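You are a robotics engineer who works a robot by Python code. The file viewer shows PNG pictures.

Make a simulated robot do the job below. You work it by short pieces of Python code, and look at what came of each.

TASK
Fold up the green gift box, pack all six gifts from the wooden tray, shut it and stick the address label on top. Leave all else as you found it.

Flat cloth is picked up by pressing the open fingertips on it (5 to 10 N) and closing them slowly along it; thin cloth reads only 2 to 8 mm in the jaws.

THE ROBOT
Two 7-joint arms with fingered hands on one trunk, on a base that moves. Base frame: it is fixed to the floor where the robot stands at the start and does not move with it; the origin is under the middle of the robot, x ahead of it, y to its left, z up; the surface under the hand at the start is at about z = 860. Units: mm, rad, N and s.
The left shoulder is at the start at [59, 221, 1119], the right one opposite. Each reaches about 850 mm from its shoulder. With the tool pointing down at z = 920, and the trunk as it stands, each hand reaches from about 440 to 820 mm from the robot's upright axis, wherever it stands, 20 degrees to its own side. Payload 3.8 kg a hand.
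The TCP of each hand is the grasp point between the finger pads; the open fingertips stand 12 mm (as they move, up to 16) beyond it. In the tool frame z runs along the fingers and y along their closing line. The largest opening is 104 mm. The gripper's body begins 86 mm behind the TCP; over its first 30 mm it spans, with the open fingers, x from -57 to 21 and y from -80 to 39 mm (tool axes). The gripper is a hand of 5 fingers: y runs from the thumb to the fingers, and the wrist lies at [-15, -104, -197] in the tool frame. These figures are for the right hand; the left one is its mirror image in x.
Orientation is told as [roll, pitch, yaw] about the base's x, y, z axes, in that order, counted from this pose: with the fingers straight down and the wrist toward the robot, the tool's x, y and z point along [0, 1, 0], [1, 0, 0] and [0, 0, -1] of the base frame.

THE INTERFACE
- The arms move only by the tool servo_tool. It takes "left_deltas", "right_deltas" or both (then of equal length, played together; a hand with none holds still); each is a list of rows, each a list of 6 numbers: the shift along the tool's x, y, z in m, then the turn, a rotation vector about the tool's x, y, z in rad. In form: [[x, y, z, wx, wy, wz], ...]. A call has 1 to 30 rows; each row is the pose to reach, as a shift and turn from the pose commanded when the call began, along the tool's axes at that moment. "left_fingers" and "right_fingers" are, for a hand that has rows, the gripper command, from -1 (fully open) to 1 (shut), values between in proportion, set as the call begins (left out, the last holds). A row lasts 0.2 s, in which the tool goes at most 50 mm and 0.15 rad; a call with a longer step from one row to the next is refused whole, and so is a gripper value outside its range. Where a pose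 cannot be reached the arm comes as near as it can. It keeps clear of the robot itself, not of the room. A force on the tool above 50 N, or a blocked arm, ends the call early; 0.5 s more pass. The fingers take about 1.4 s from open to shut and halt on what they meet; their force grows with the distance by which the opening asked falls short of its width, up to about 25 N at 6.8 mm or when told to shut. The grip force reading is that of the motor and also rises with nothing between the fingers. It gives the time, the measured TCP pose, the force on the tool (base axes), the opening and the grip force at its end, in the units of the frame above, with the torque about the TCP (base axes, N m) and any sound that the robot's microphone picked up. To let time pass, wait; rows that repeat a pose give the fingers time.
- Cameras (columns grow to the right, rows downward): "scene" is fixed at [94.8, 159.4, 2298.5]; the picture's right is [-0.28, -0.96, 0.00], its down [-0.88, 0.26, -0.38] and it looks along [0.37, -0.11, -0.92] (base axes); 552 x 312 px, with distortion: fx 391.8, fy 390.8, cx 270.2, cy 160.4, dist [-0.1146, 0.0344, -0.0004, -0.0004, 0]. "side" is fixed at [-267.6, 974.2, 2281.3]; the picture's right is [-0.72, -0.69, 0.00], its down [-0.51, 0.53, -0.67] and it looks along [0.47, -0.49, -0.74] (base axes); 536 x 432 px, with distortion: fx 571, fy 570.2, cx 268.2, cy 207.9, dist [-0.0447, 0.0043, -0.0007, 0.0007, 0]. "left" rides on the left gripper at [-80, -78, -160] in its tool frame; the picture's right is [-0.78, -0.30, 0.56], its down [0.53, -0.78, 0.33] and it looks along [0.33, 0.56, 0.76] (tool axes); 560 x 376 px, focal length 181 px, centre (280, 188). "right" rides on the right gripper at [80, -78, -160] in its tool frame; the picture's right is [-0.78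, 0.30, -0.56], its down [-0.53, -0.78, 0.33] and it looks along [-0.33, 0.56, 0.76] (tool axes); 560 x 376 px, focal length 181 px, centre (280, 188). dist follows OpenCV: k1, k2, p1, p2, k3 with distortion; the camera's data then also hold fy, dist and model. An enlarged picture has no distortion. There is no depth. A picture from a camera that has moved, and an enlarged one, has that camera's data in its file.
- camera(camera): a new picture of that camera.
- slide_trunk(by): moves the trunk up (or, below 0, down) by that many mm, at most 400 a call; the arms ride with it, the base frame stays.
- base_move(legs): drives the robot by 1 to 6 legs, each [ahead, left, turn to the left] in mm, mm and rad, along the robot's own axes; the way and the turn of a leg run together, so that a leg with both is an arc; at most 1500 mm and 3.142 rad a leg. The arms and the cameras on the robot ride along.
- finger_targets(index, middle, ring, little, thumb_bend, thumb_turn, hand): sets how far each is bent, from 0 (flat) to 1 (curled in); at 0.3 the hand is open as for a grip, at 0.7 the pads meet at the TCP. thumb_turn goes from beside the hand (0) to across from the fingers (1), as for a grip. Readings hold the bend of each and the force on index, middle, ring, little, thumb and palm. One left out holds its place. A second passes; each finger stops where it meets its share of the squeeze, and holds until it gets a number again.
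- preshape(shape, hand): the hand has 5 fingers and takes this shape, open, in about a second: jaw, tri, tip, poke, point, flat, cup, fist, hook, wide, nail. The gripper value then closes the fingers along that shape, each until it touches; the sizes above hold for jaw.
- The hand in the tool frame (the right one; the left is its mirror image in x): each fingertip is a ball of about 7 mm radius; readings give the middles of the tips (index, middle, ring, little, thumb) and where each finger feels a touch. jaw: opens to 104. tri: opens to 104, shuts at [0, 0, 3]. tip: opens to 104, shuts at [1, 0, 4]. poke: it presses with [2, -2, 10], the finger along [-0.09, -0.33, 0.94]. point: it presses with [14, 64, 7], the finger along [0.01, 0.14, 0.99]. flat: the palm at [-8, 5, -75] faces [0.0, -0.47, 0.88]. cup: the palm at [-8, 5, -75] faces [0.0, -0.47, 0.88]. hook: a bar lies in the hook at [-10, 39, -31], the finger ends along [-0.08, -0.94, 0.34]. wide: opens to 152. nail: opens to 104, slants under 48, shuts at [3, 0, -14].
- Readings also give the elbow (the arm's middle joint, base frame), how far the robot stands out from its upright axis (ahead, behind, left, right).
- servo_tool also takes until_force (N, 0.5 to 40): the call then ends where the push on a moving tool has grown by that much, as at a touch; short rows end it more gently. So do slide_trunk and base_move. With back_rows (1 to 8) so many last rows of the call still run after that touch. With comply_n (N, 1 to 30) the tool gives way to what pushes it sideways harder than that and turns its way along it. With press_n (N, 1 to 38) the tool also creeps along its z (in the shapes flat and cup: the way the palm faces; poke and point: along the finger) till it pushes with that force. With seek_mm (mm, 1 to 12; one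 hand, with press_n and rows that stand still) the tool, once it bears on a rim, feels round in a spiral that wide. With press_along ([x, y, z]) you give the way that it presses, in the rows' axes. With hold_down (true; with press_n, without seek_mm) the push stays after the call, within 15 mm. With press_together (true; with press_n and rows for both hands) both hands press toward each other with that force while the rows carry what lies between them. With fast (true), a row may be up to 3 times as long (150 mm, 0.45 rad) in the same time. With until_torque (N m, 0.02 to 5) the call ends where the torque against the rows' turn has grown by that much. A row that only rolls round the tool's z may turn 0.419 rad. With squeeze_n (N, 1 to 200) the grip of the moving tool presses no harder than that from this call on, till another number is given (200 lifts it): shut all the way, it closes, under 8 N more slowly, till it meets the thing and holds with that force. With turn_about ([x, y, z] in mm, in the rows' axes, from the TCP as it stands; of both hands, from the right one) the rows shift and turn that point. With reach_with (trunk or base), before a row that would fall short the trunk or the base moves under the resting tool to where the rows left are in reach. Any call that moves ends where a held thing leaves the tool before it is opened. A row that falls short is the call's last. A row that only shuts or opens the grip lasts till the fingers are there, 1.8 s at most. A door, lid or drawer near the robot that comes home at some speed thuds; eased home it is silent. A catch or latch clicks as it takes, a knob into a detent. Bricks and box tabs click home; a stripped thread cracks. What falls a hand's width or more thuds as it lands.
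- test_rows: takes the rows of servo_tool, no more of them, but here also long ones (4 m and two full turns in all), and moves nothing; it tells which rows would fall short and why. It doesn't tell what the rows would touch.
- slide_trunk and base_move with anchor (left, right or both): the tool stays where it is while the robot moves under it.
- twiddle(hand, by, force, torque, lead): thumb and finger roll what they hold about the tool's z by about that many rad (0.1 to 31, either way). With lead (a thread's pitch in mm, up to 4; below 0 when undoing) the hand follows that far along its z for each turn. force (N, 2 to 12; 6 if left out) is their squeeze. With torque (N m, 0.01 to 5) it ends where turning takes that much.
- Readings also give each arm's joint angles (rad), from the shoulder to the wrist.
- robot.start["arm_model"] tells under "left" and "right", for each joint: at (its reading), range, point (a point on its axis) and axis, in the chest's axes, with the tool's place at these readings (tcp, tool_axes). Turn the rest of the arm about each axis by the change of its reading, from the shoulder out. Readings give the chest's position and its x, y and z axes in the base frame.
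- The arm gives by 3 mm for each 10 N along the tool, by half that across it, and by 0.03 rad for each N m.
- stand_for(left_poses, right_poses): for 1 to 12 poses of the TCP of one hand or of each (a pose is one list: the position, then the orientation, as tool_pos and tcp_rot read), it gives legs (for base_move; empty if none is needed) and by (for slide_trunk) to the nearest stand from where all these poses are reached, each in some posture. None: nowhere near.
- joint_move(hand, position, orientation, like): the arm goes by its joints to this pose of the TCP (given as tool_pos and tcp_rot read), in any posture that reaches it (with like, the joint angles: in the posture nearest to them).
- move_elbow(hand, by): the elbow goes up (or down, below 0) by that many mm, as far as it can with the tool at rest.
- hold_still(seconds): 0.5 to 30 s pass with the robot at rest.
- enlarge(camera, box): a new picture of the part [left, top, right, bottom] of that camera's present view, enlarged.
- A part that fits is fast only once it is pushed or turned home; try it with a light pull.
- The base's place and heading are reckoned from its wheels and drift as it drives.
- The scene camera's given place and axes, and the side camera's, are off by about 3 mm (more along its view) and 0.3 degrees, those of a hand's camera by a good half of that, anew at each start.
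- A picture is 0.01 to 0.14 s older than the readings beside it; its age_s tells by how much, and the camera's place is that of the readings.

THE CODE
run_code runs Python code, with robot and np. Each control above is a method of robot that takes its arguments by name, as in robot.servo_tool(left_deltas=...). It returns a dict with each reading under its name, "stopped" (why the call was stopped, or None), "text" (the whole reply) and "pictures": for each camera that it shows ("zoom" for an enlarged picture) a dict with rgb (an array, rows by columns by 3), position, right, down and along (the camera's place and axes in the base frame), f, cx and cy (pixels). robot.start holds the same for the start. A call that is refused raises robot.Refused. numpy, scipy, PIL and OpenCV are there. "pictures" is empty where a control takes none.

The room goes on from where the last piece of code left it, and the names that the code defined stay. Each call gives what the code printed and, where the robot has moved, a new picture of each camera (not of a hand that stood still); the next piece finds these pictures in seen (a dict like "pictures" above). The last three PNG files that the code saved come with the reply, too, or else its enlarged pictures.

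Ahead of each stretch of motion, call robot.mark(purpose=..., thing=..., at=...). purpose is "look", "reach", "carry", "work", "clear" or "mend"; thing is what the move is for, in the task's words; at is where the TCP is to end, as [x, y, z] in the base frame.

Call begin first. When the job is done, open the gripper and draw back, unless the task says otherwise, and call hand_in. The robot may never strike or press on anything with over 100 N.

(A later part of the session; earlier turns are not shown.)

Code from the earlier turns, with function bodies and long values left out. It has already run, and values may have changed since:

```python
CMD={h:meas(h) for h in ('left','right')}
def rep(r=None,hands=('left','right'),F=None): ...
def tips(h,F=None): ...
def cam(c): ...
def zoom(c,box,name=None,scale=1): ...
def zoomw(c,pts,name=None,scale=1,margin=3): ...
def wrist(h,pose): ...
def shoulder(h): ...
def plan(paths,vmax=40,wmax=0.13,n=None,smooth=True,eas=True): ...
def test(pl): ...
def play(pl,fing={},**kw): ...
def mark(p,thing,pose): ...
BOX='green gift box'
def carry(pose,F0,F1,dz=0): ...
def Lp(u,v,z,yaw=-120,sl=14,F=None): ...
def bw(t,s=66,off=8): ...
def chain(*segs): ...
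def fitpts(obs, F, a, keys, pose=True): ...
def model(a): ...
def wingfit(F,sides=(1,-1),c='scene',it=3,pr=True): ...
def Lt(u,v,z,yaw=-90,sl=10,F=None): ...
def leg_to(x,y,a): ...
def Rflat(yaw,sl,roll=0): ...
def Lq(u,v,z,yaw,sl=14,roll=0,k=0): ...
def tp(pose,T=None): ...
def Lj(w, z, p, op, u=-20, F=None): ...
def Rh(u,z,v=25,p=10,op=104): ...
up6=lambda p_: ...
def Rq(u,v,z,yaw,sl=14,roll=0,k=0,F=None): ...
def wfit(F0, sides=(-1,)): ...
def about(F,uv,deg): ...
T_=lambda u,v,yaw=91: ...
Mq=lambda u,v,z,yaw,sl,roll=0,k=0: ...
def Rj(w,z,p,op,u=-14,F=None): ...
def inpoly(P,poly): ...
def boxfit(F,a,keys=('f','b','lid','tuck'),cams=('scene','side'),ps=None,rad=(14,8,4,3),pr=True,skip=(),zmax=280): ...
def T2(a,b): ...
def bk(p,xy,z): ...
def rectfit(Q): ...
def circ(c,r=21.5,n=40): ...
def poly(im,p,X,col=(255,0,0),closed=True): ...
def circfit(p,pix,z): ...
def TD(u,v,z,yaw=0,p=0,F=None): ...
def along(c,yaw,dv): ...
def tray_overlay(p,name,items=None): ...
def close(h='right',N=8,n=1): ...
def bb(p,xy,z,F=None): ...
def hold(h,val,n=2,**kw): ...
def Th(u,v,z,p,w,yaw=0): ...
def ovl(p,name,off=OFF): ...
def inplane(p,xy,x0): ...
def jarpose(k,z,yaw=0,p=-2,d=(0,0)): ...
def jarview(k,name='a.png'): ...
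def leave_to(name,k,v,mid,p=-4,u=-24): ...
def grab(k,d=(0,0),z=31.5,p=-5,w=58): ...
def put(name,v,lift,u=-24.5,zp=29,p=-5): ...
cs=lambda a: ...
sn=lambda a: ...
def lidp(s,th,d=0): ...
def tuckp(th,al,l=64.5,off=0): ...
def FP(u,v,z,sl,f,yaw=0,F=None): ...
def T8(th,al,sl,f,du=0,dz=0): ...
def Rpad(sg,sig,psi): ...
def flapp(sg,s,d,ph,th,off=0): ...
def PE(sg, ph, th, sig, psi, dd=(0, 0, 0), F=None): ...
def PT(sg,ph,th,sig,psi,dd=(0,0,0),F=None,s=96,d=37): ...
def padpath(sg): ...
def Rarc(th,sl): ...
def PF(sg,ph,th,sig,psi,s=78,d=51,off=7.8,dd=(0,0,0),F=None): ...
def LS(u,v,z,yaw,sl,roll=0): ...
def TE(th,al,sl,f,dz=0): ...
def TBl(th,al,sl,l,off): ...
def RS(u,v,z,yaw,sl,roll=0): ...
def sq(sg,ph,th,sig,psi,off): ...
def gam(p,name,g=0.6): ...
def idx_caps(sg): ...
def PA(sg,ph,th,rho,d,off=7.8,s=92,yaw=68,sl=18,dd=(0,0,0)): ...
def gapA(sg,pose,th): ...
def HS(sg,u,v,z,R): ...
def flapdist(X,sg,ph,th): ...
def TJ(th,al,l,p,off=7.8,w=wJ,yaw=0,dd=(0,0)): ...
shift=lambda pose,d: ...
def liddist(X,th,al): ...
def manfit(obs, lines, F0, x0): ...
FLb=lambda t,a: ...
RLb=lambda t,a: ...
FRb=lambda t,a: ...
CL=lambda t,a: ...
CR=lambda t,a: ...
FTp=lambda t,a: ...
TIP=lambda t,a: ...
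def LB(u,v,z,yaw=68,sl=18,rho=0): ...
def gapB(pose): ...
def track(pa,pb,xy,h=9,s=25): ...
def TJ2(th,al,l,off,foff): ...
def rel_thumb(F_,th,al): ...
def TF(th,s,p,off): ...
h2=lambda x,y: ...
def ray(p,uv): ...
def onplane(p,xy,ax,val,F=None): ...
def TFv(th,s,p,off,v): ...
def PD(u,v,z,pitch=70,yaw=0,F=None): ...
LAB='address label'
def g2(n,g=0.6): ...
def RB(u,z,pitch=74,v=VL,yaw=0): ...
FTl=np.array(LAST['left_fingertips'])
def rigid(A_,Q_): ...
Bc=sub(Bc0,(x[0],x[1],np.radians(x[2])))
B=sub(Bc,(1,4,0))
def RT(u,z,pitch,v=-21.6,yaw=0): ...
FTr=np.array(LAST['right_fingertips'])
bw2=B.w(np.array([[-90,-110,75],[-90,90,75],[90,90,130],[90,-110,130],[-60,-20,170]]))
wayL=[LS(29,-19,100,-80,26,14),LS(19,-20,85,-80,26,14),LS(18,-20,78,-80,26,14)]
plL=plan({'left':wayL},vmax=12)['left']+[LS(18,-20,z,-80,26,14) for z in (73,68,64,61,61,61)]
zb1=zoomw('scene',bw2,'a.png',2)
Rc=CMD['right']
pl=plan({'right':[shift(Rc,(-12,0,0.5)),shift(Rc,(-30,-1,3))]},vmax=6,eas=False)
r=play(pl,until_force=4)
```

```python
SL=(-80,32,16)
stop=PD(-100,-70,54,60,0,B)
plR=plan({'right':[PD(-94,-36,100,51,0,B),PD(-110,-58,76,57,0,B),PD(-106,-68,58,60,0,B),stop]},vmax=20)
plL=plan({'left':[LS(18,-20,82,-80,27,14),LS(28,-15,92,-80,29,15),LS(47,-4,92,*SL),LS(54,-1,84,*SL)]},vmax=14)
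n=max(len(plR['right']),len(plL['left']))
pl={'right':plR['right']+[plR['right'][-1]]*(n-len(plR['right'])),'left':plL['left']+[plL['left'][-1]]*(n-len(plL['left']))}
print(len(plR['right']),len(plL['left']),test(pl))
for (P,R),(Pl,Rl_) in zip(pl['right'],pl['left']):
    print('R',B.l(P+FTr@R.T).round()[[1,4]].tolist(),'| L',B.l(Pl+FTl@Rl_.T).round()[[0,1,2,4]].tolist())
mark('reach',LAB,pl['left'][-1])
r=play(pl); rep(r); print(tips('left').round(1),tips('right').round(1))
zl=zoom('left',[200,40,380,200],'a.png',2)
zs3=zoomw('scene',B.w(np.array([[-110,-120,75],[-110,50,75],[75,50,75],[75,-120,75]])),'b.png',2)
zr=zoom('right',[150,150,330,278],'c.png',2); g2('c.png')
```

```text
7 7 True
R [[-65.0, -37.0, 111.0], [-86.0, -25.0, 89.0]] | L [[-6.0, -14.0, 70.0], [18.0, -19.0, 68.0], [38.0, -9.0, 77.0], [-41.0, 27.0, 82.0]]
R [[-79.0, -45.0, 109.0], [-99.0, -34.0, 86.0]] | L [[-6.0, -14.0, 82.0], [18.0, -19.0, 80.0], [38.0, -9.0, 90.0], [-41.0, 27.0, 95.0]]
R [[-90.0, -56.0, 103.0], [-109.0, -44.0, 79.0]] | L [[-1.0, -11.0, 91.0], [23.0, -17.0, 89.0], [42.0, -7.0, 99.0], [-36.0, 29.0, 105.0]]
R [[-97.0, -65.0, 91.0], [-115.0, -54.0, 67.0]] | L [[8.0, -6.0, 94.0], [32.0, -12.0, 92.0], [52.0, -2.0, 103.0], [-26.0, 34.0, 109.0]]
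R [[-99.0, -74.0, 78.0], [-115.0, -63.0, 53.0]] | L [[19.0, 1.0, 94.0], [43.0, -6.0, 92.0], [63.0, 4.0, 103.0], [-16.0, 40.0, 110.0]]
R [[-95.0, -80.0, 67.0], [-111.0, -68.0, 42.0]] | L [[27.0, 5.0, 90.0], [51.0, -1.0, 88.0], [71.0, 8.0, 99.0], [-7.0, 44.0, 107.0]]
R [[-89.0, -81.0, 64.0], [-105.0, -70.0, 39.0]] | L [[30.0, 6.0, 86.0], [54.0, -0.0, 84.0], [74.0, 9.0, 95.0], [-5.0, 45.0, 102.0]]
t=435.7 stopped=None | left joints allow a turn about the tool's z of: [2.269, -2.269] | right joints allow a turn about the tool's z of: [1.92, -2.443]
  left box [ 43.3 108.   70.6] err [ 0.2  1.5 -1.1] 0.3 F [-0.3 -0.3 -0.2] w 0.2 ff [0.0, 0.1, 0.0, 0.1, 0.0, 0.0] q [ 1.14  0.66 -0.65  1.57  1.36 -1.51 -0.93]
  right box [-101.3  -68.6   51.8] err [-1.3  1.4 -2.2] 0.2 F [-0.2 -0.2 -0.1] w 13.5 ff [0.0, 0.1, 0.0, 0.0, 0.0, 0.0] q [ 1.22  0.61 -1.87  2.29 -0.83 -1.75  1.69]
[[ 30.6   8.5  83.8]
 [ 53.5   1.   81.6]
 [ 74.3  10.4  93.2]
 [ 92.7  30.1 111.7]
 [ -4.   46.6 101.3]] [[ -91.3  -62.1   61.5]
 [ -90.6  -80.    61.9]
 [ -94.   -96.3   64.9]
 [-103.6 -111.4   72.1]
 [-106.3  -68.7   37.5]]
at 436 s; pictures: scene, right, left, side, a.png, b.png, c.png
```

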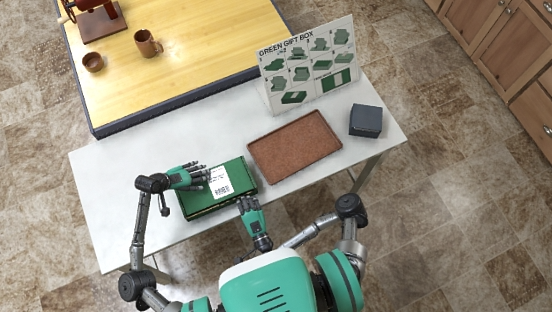

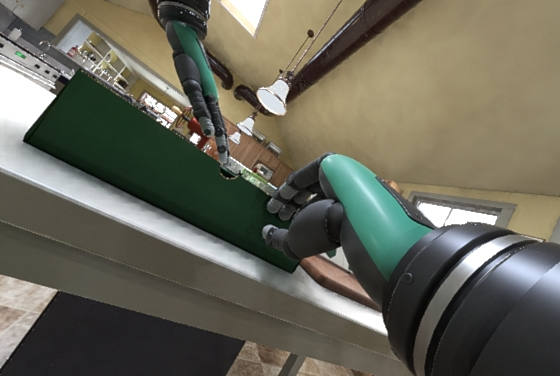

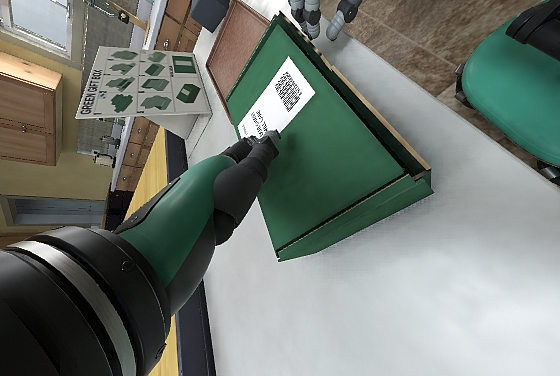

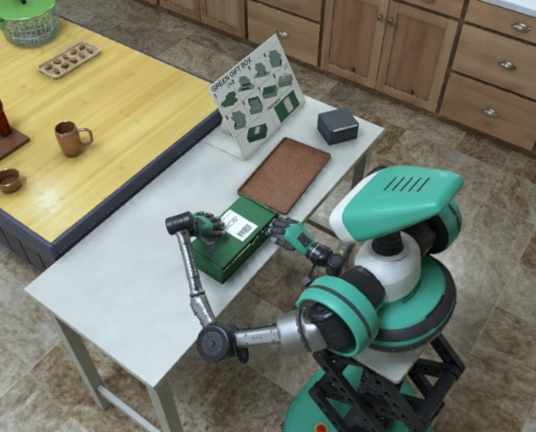

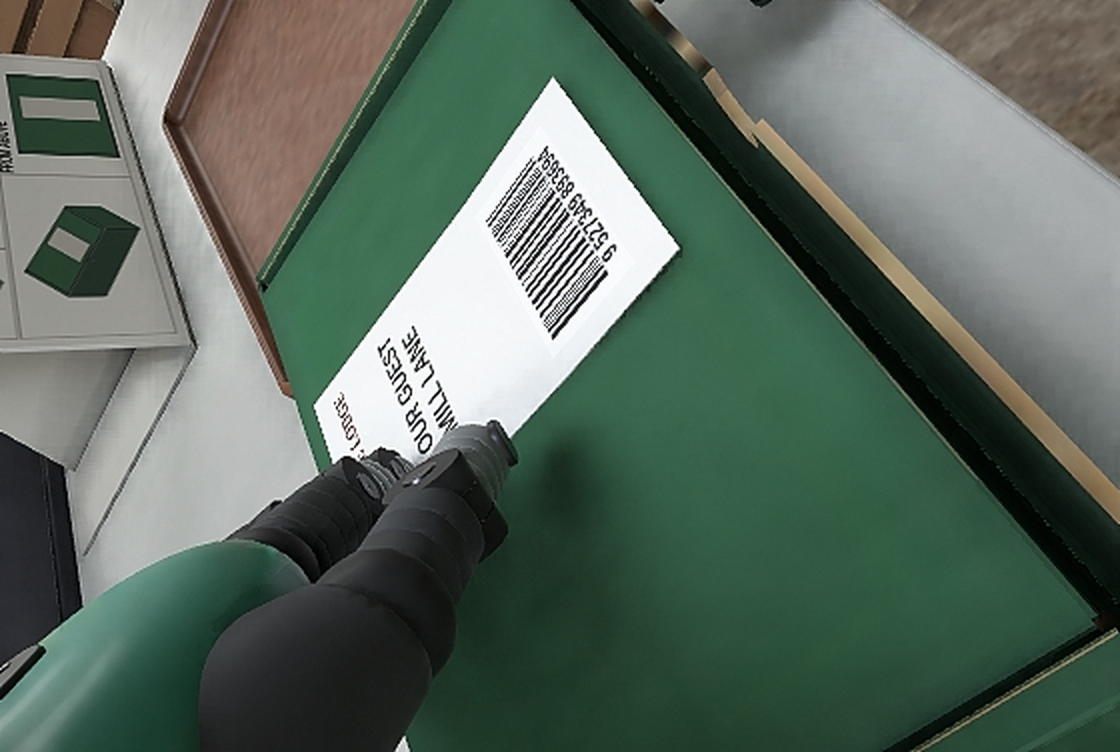

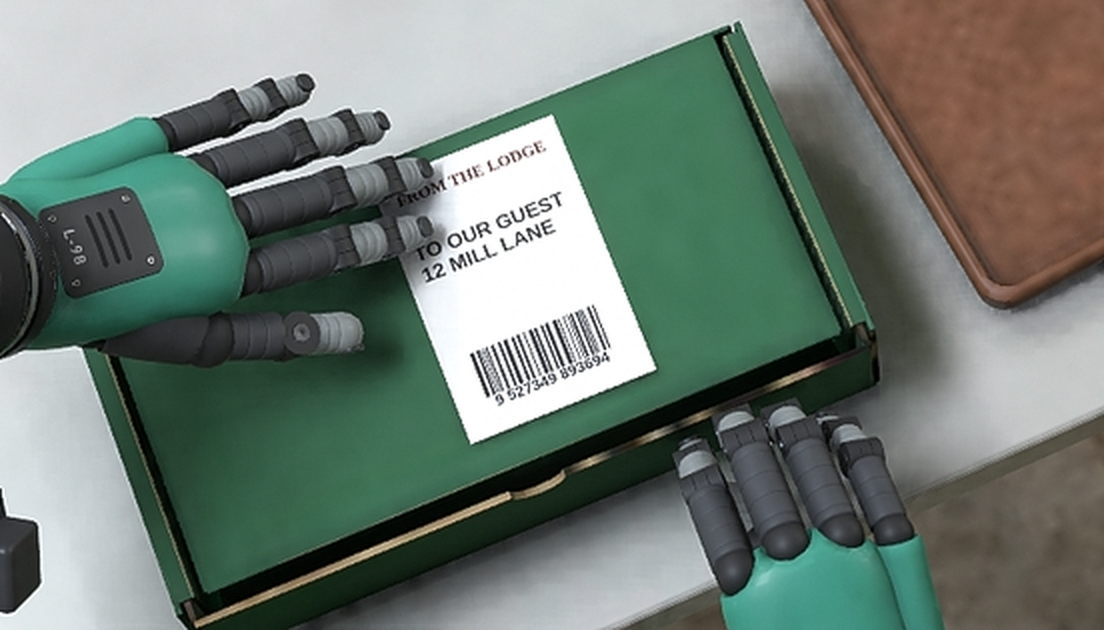

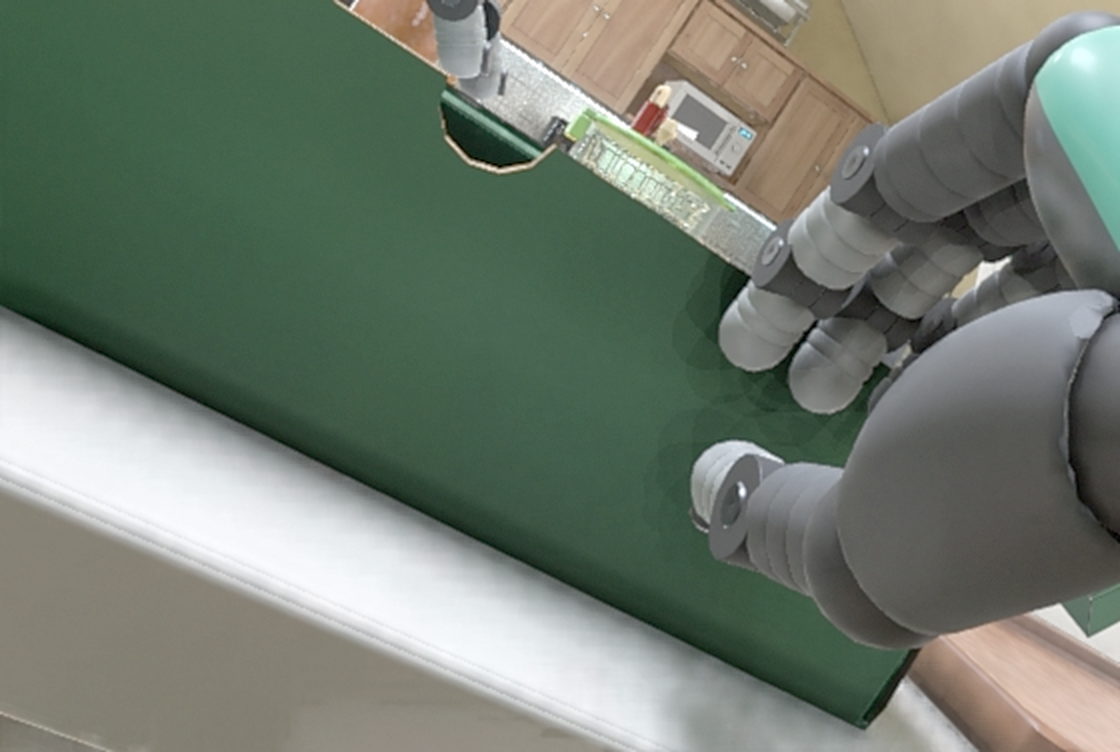

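```python
SL=(-80,32,20)
def stroke(v,u0=54,u1=-31):
    zc=lambda u:64.5+(u-54)*0.035
    rows=[LS(u0,v,z,*SL) for z in (76,69,64.5)]
    us=np.r_[u0-4,np.linspace(u0-12,u1,9),u1]
    return rows+[LS(u,v,zc(u),*SL) for u in us]
pl={'left':stroke(-1)}; print(len(pl['left']),test(pl))
mark('work',LAB,pl['left'][-1])
r=play(pl); rep(r); print(tips('left').round(1))
zl=zoom('left',[200,40,380,200],'a.png',2)
zs4=zoomw('scene',B.w(np.array([[-110,-120,75],[-110,50,75],[75,50,75],[75,-120,75]])),'b.png',2)
zr=zoom('right',[150,150,330,278],'c.png',2); g2('c.png')
```

```text
14 True
t=439.0 stopped=None | left joints allow a turn about the tool's z of: [2.618, -2.793]
  left box [-33.5 105.1  58.3] err [ 3.7 -1.8  8.5] 3.5 F [ 7.2 -0.3 15.9] w 95.9 ff [8.9, 6.7, 0.1, 0.0, 0.0, 0.1] q [ 0.89  0.87 -0.55  1.98  1.39 -1.38 -0.81]
  right box [-101.7  -68.6   51.8] err [-1.7  1.4 -2.2] 0.2 F [ 0.5 -0.2  0.3] w 13.5 ff [0.1, 0.0, 0.0, 0.0, 0.0, 0.0] q [ 1.22  0.61 -1.87  2.29 -0.83 -1.75  1.69]
[[-47.3   8.3  74.7]
 [-25.6  -1.4  74.9]
 [ -5.6   8.3  87.5]
 [ 11.8  28.6 106.3]
 [-83.7  45.8  88.3]]
at 439 s; pictures: scene, left, side, a.png, b.png, c.png
```

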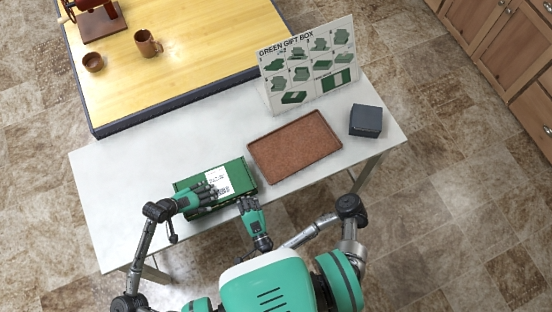

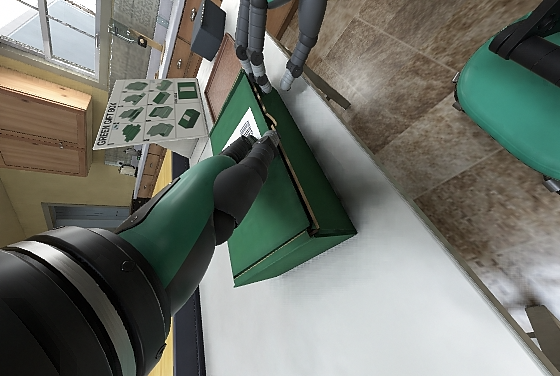

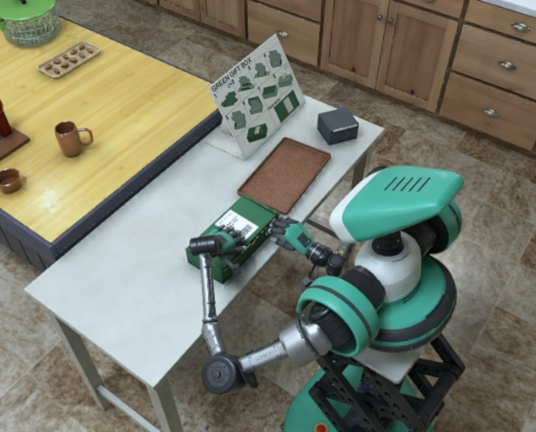

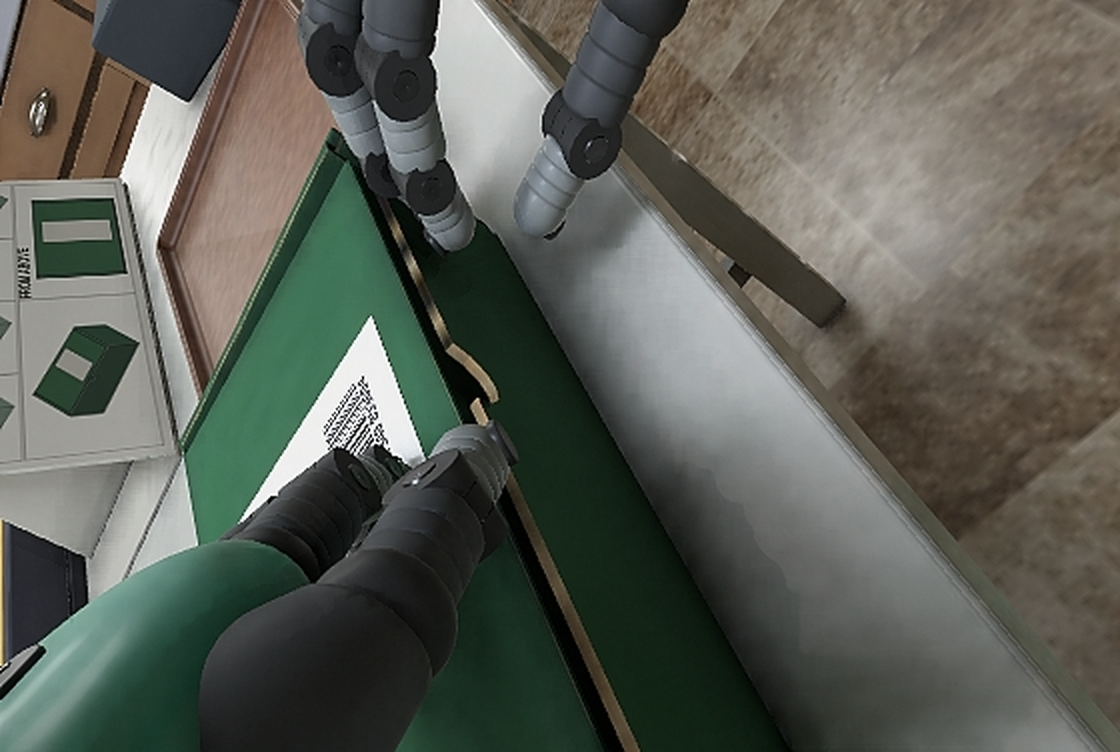

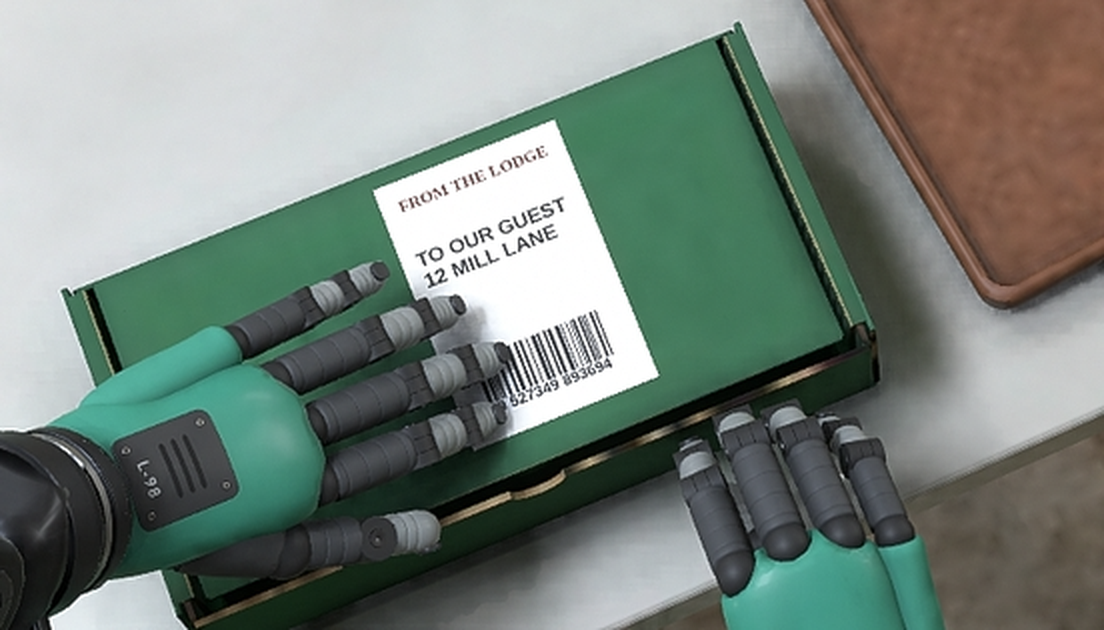

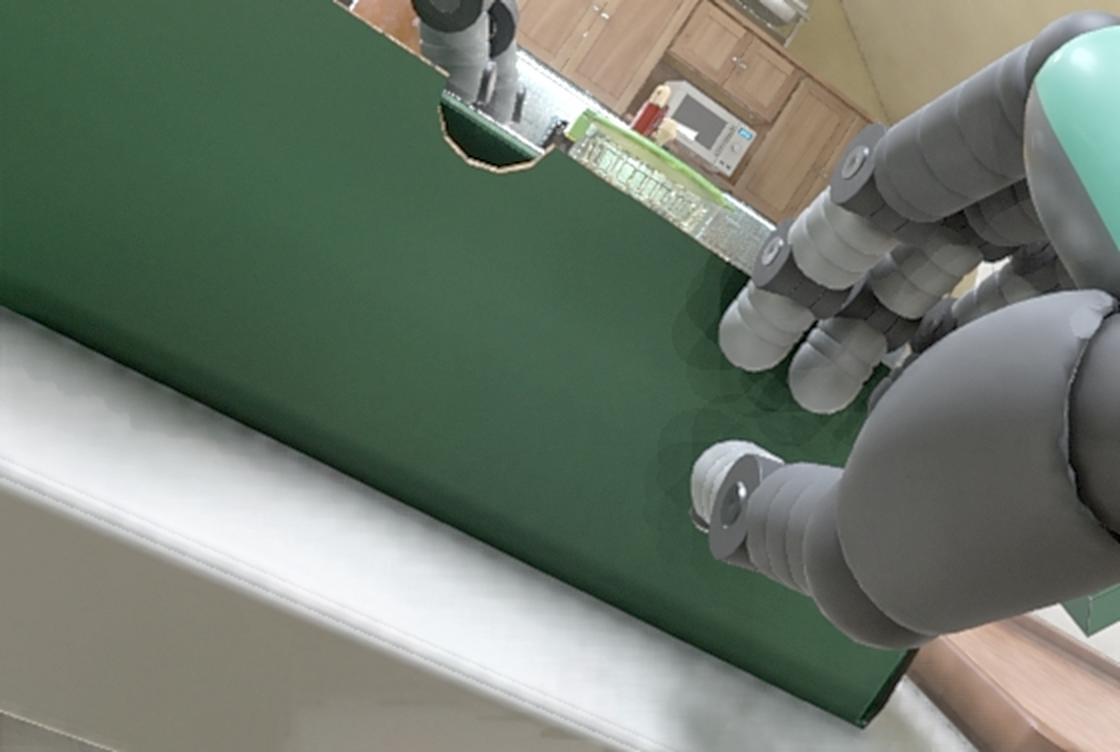

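```python
hop=plan({'left':[LS(-28,-2,80,*SL),LS(-12,-10,91,*SL),LS(35,-33,93,*SL),LS(53,-40,84,*SL)]},vmax=26)['left']
pl={'left':hop+stroke(-40,54,-33)}; print(len(hop),len(pl['left']),test(pl))
for P,R in hop: print(B.l(P+FTl@R.T).round()[[0,1]].tolist())
mark('work',LAB,pl['left'][-1])
r=play(pl); rep(r); print(tips('left').round(1))
zs4=zoomw('scene',B.w(np.array([[-110,-120,75],[-110,50,75],[75,50,75],[75,-120,75]])),'b.png',2)
```

```text
6 20 True
[[-53.0, 6.0, 75.0], [-30.0, -1.0, 75.0]]
[[-39.0, -1.0, 91.0], [-15.0, -8.0, 90.0]]
[[-17.0, -12.0, 93.0], [6.0, -19.0, 92.0]]
[[5.0, -22.0, 94.0], [28.0, -29.0, 93.0]]
[[22.0, -30.0, 90.0], [45.0, -37.0, 89.0]]
[[29.0, -32.0, 85.0], [53.0, -39.0, 84.0]]
t=443.5 stopped=None | left joints allow a turn about the tool's z of: [2.793, -2.094]
  left box [-36.   66.1  58.7] err [ 3.2 -1.8  8.9] 3.0 F [ 4.3 -0.4 14.7] w 95.9 ff [5.3, 8.6, 0.0, 0.0, 0.1, 0.1] q [ 0.96  0.78 -0.64  1.97  1.31 -1.39 -0.72]
  right box [-101.8  -68.6   51.8] err [-1.8  1.4 -2.2] 0.2 F [ 0.6 -1.2 -0.3] w 13.5 ff [0.0, 0.0, 0.0, 0.0, 0.0, 0.0] q [ 1.22  0.61 -1.87  2.29 -0.83 -1.75  1.69]
[[-51.1 -32.2  75.6]
 [-28.3 -40.8  75. ]
 [ -8.4 -31.   87.1]
 [  9.1 -10.9 106. ]
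 [-86.3   6.8  88.5]]
at 443 s; pictures: scene, left, side, b.png
```

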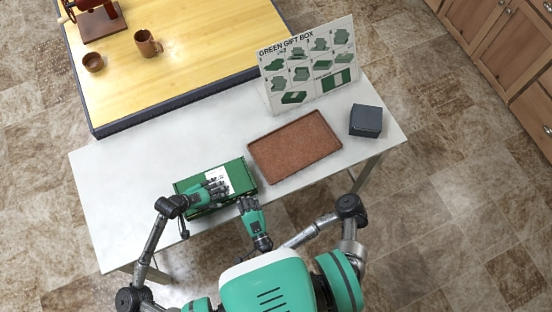

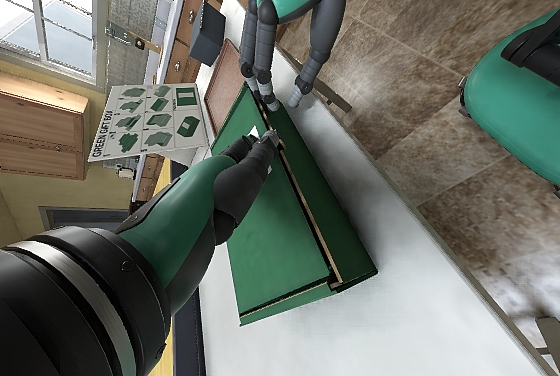

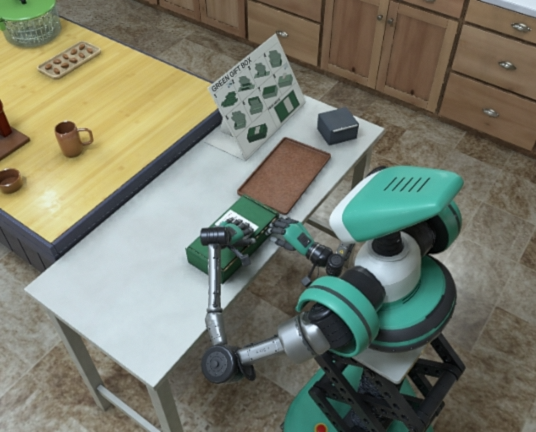

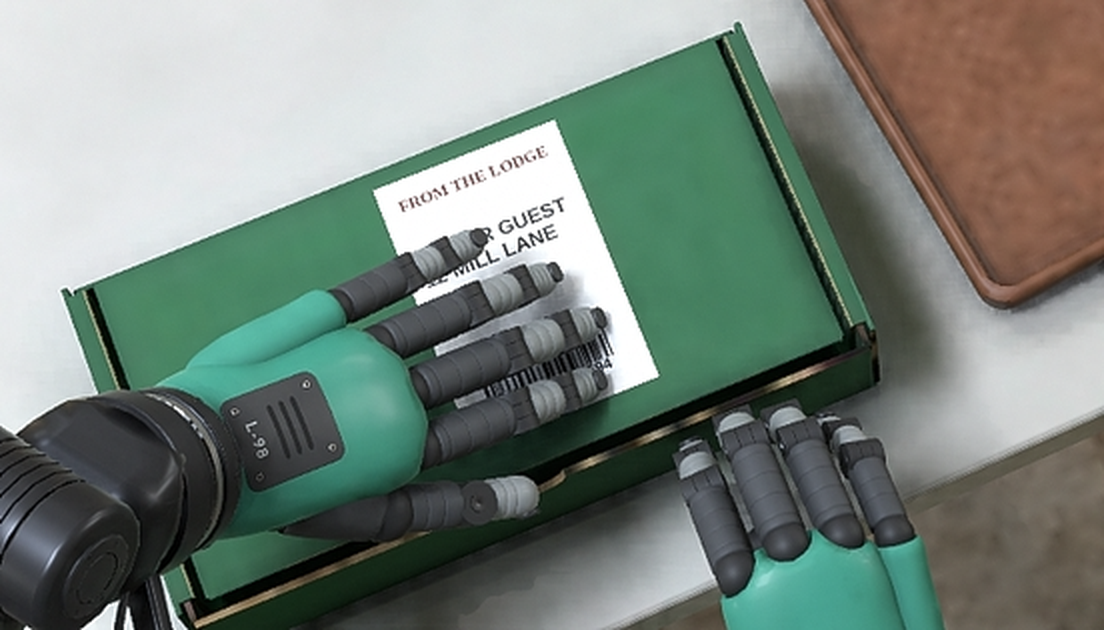

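```python
Rc=CMD['right']
pl={'right':[shift(Rc,(d,0,0)) for d in (4,8,11,14,16)]}
mark('work',BOX,pl['right'][-1])
r=play(pl,until_force=11); rep(r); print(tips('right').round(1))
zl=zoom('left',[220,60,400,320],'a.png',2)
zs5=zoomw('scene',B.w(np.array([[-110,-120,75],[-110,50,75],[75,50,75],[75,-120,75]])),'b.png',2)
```

```text
t=445.0 stopped=None | right joints allow a turn about the tool's z of: [1.92, -2.443]
  left box [-37.8  66.1  59.1] err [ 1.4 -1.8  9.3] 3.0 F [ 5.2 -1.2 12.8] w 95.9 ff [5.9, 7.5, 0.1, 0.1, 0.0, 0.1] q [ 0.96  0.78 -0.64  1.97  1.31 -1.39 -0.72]
  right box [-88.8 -68.6  55. ] err [-4.8  1.4  1. ] 0.3 F [-9.3 -0.7  1.8] w 13.7 ff [6.1, 2.9, 0.0, 0.0, 0.1, 0.0] q [ 1.23  0.62 -1.85  2.26 -0.81 -1.71  1.7 ]
[[ -80.6  -62.1   63.1]
 [ -80.5  -79.4   63.7]
 [ -81.5  -96.3   68.1]
 [ -91.2 -111.5   75.2]
 [ -93.7  -68.6   40.7]]
at 445 s; pictures: scene, right, side, a.png, b.png
```

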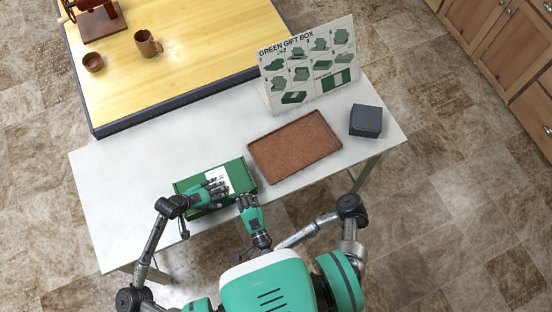

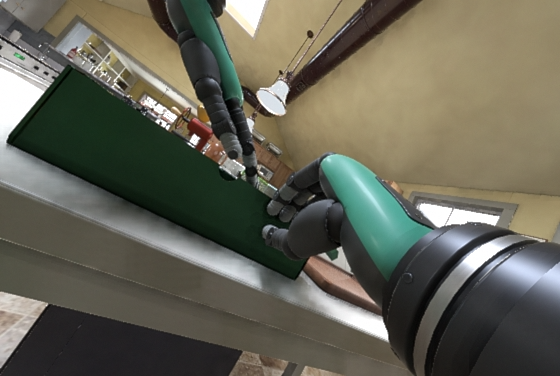

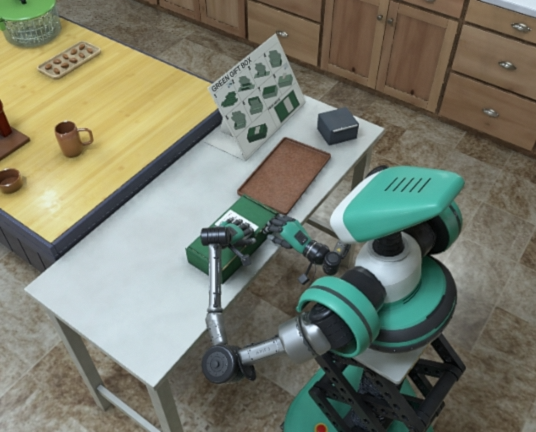

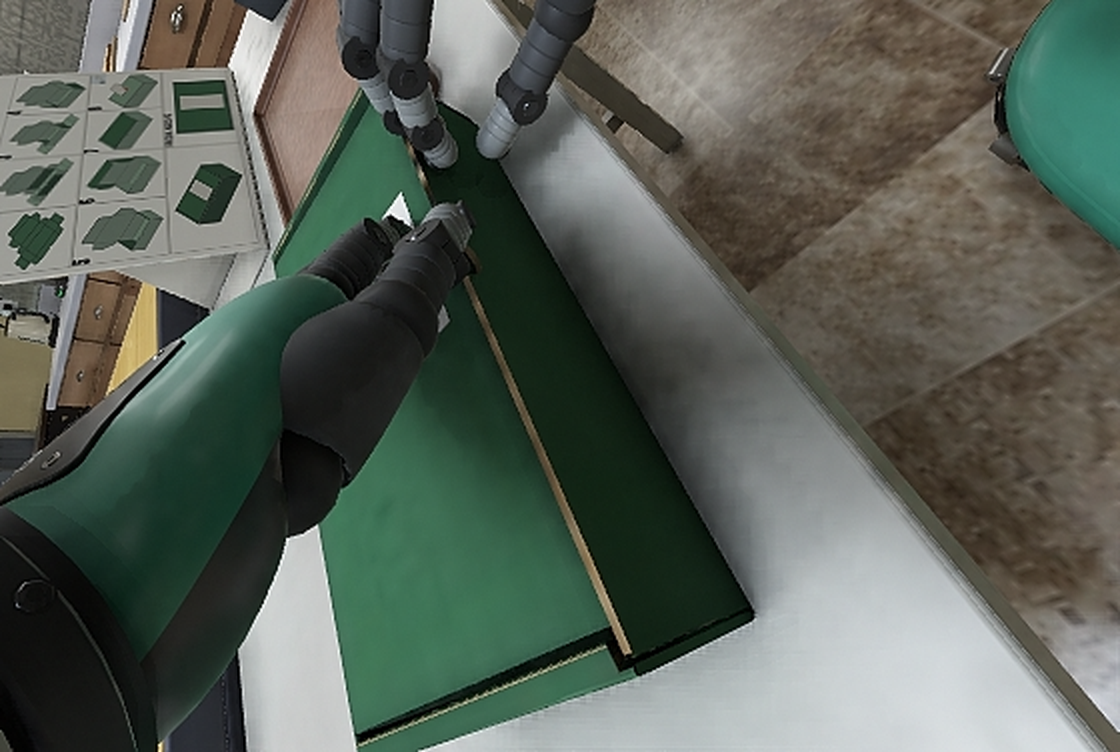

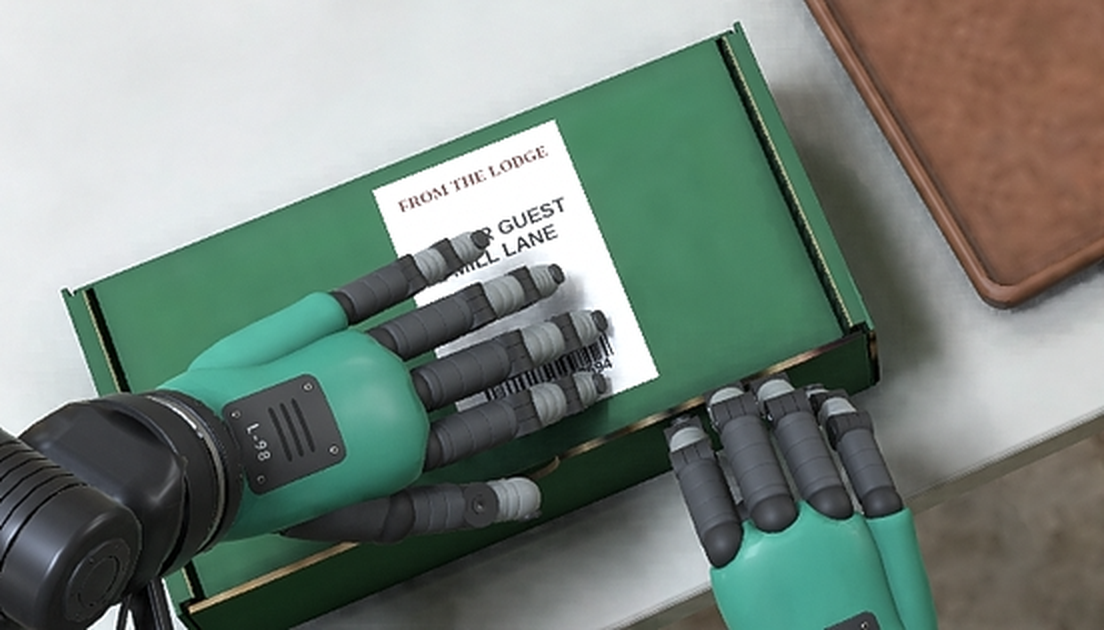

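```python
Rc=CMD['right']; Lc=CMD['left']
wayR=[shift(Rc,(-20,0,2)),PD(-108,-78,85,56,0,B),PD(-92,-105,135,46,0,B),PD(-55,-190,182,32,0,B),PD(-35,-255,200,22,0,B)]
wayL=[LS(-31,-40,82,*SL),LS(-28,-25,115,-78,32,17),LS(-20,80,180,-68,32,10),LS(-10,190,205,-55,32,4)]
plR=plan({'right':wayR},vmax=30)['right']; plL=plan({'left':wayL},vmax=34)['left']
plL=[Lc]+plL; n=max(len(plR),len(plL)); plR+= [plR[-1]]*(n-len(plR)); plL+=[plL[-1]]*(n-len(plL))
pl={'right':plR,'left':plL}; ok=test(pl); print(n,ok)
sh=shoulder('right')
for (P,R),(Pl,Rl_) in zip(plR,plL):
    print('R',B.l(P+FTr@R.T).round()[[1,4]].tolist(),round(np.linalg.norm(wrist('right',(P,R))-sh)),'| L',B.l(Pl+FTl@Rl_.T).round()[[1,4]].tolist())
```

```text
TEST right hand would fall short: row 4, 5, 6, 7, 8, 9, 10, 11 (row 4: joint 4 at its end (1 is at the shoulder); short by 20.0 mm and 0.052 rad; another posture of the arm reaches the last pose; with reach_with the robot looks for a place from which the rows are in reach)
left fingertips at the last pose, as now bent (base frame): [[545.0, 411.0, 1070.0], [568.0, 418.0, 1065.0], [580.0, 439.0, 1072.0], [583.0, 468.0, 1087.0], [497.0, 420.0, 1093.0]]
right fingertips at the last pose, as now bent (base frame): [[610.0, -19.0, 1060.0], [613.0, -35.0, 1060.0], [617.0, -51.0, 1064.0], [615.0, -67.0, 1075.0], [587.0, -28.0, 1050.0]]
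11 False
R [[-89.0, -81.0, 65.0], [-105.0, -69.0, 39.0]] 312 | L [[-33.0, -39.0, 61.0], [-91.0, 8.0, 77.0]]
R [[-97.0, -88.0, 89.0], [-114.0, -76.0, 65.0]] 282 | L [[-31.0, -39.0, 79.0], [-89.0, 8.0, 94.0]]
R [[-93.0, -98.0, 115.0], [-112.0, -87.0, 92.0]] 257 | L [[-29.0, -29.0, 108.0], [-88.0, 16.0, 125.0]]
R [[-82.0, -112.0, 138.0], [-103.0, -101.0, 116.0]] 244 | L [[-27.0, -8.0, 132.0], [-88.0, 34.0, 151.0]]
R [[-71.0, -133.0, 155.0], [-94.0, -121.0, 136.0]] 240 | L [[-25.0, 18.0, 151.0], [-88.0, 56.0, 172.0]]
R [[-60.0, -156.0, 168.0], [-84.0, -145.0, 150.0]] 242 | L [[-23.0, 48.0, 167.0], [-88.0, 82.0, 188.0]]
R [[-49.0, -181.0, 179.0], [-74.0, -170.0, 162.0]] 251 | L [[-21.0, 79.0, 179.0], [-87.0, 109.0, 202.0]]
R [[-39.0, -207.0, 188.0], [-65.0, -195.0, 173.0]] 265 | L [[-18.0, 112.0, 190.0], [-86.0, 136.0, 214.0]]
R [[-30.0, -233.0, 195.0], [-57.0, -222.0, 182.0]] 284 | L [[-14.0, 146.0, 198.0], [-84.0, 165.0, 224.0]]
R [[-23.0, -255.0, 200.0], [-52.0, -244.0, 188.0]] 301 | L [[-12.0, 175.0, 203.0], [-82.0, 189.0, 230.0]]
R [[-20.0, -266.0, 201.0], [-49.0, -255.0, 191.0]] 311 | L [[-11.0, 190.0, 205.0], [-81.0, 202.0, 232.0]]
at 445 s; pictures: scene, side
```

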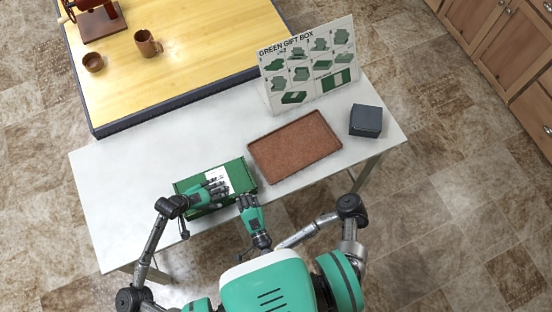

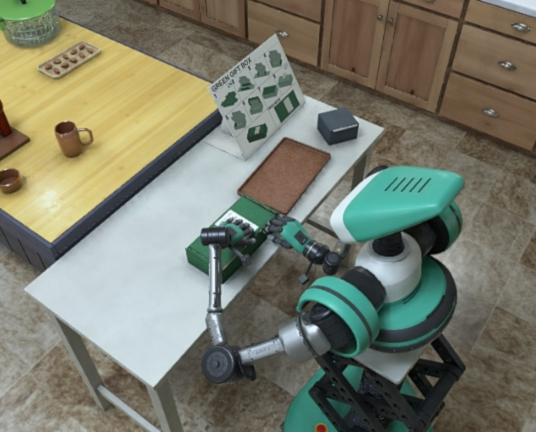

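```python
wayR=[shift(Rc,(-19,0,2)),PD(-104,-70,88,60,0,B),PD(-86,-74,130,58,0,B),PD(-35,-140,175,50,0,B),PD(-5,-265,195,40,-5,B)]
plR=plan({'right':wayR},vmax=30)['right']; plR=[shift(Rc,(-9,0,0))]+plR
plL=[Lc]+plan({'left':wayL},vmax=34,n=len(plR)-1)['left']
n=max(len(plR),len(plL)); plR+= [plR[-1]]*(n-len(plR)); plL+=[plL[-1]]*(n-len(plL))
pl={'right':plR,'left':plL}; ok=test(pl); print(n,ok)
for (P,R),(Pl,Rl_) in zip(plR,plL):
    print('R',B.l(P+FTr@R.T).round()[[1,4]].tolist(),round(np.linalg.norm(wrist('right',(P,R))-sh)),'| L',B.l(Pl+FTl@Rl_.T).round()[[1,4]].tolist())
if ok:
    mark('clear',BOX,plR[-1])
    r=play({h:v[:6] for h,v in pl.items()}); rep(r)
    if not r['stopped']: r=play({h:v[6:] for h,v in pl.items()},{'right':-1}); rep(r)
    bw_=B.w(np.array([[-110,-170,0],[-110,170,0],[100,170,90],[100,-170,90]]))
    zb1=zoomw('scene',bw_,'a.png',2); zb2=zoomw('side',bw_,'b.png',2); pL=gam(cam('left'),'c.png',0.9)
```

```text
14 True
R [[-82.0, -81.0, 64.0], [-98.0, -70.0, 39.0]] 316 | L [[-33.0, -39.0, 61.0], [-91.0, 8.0, 77.0]]
R [[-89.0, -81.0, 65.0], [-105.0, -70.0, 39.0]] 312 | L [[-32.0, -40.0, 74.0], [-89.0, 8.0, 90.0]]
R [[-93.0, -81.0, 90.0], [-109.0, -70.0, 64.0]] 294 | L [[-30.0, -35.0, 97.0], [-88.0, 11.0, 113.0]]
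R [[-89.0, -82.0, 117.0], [-105.0, -71.0, 91.0]] 281 | L [[-28.0, -22.0, 117.0], [-88.0, 21.0, 135.0]]
R [[-75.0, -86.0, 140.0], [-91.0, -74.0, 115.0]] 275 | L [[-26.0, -6.0, 134.0], [-88.0, 36.0, 154.0]]
R [[-58.0, -98.0, 158.0], [-76.0, -87.0, 134.0]] 271 | L [[-25.0, 14.0, 149.0], [-88.0, 53.0, 169.0]]
R [[-42.0, -118.0, 170.0], [-61.0, -106.0, 147.0]] 269 | L [[-24.0, 35.0, 161.0], [-88.0, 71.0, 182.0]]
R [[-29.0, -140.0, 180.0], [-48.0, -129.0, 157.0]] 269 | L [[-22.0, 58.0, 171.0], [-87.0, 90.0, 193.0]]
R [[-17.0, -164.0, 187.0], [-38.0, -153.0, 165.0]] 271 | L [[-20.0, 81.0, 180.0], [-87.0, 111.0, 203.0]]
R [[-8.0, -190.0, 193.0], [-29.0, -178.0, 171.0]] 274 | L [[-18.0, 105.0, 188.0], [-86.0, 131.0, 212.0]]
R [[-1.0, -217.0, 197.0], [-23.0, -204.0, 177.0]] 280 | L [[-16.0, 131.0, 195.0], [-85.0, 152.0, 220.0]]
R [[4.0, -244.0, 200.0], [-18.0, -231.0, 180.0]] 285 | L [[-13.0, 157.0, 200.0], [-83.0, 174.0, 227.0]]
R [[7.0, -266.0, 201.0], [-16.0, -253.0, 182.0]] 290 | L [[-11.0, 179.0, 204.0], [-82.0, 192.0, 231.0]]
R [[7.0, -278.0, 201.0], [-15.0, -264.0, 182.0]] 292 | L [[-11.0, 190.0, 205.0], [-81.0, 202.0, 232.0]]
t=446.8 stopped=None | left joints allow a turn about the tool's z of: [2.618, -3.142] | right joints allow a turn about the tool's z of: [1.396, -0.349]
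  left box [-49.4 120.9 135.5] err [-0.5  2.2 -0.6] 0.2 F [ 0.3 -0.1  0.5] w 0.0 ff [0.0, 0.0, 0.1, 0.1, 0.0, 0.0] q [ 1.1   0.85 -0.52  1.97  1.47 -1.61 -0.56]
  right box [-70.7 -85.9 147.5] err [-1.5  1.  -1.2] 0.4 F [-0.7 -0.6  1.1] w 13.5 ff [0.0, 0.0, 0.1, 0.0, 0.1, 0.1] q [ 1.38  0.72 -1.6   2.45 -0.43 -1.67  1.53]
t=448.7 stopped=None | left joints allow a turn about the tool's z of: [2.094, -1.571] | right joints allow a turn about the tool's z of: [1.745, -4.189]
  left box [-77.3 273.  193.7] err [-0.3 -1.7  1.1] 0.2 F [-0.6 -0.1  0.1] w 0.0 ff [0.0, 0.0, 0.0, 0.1, 0.0, 0.0] q [ 0.92  1.24 -0.18  1.91  1.71 -1.65 -0.4 ]
  right box [  -7.5 -264.4  194. ] err [-2.5  0.6 -1. ] 0.4 F [ 0.3 -0.3  0.3] w 94.9 ff [0.0, 0.1, 0.0, 0.0, 0.1, 0.0] q [ 1.53  1.29 -1.29  2.38  0.31 -1.15  1.36]
at 451 s; pictures: scene, right, left, side, a.png, b.png, c.png
```

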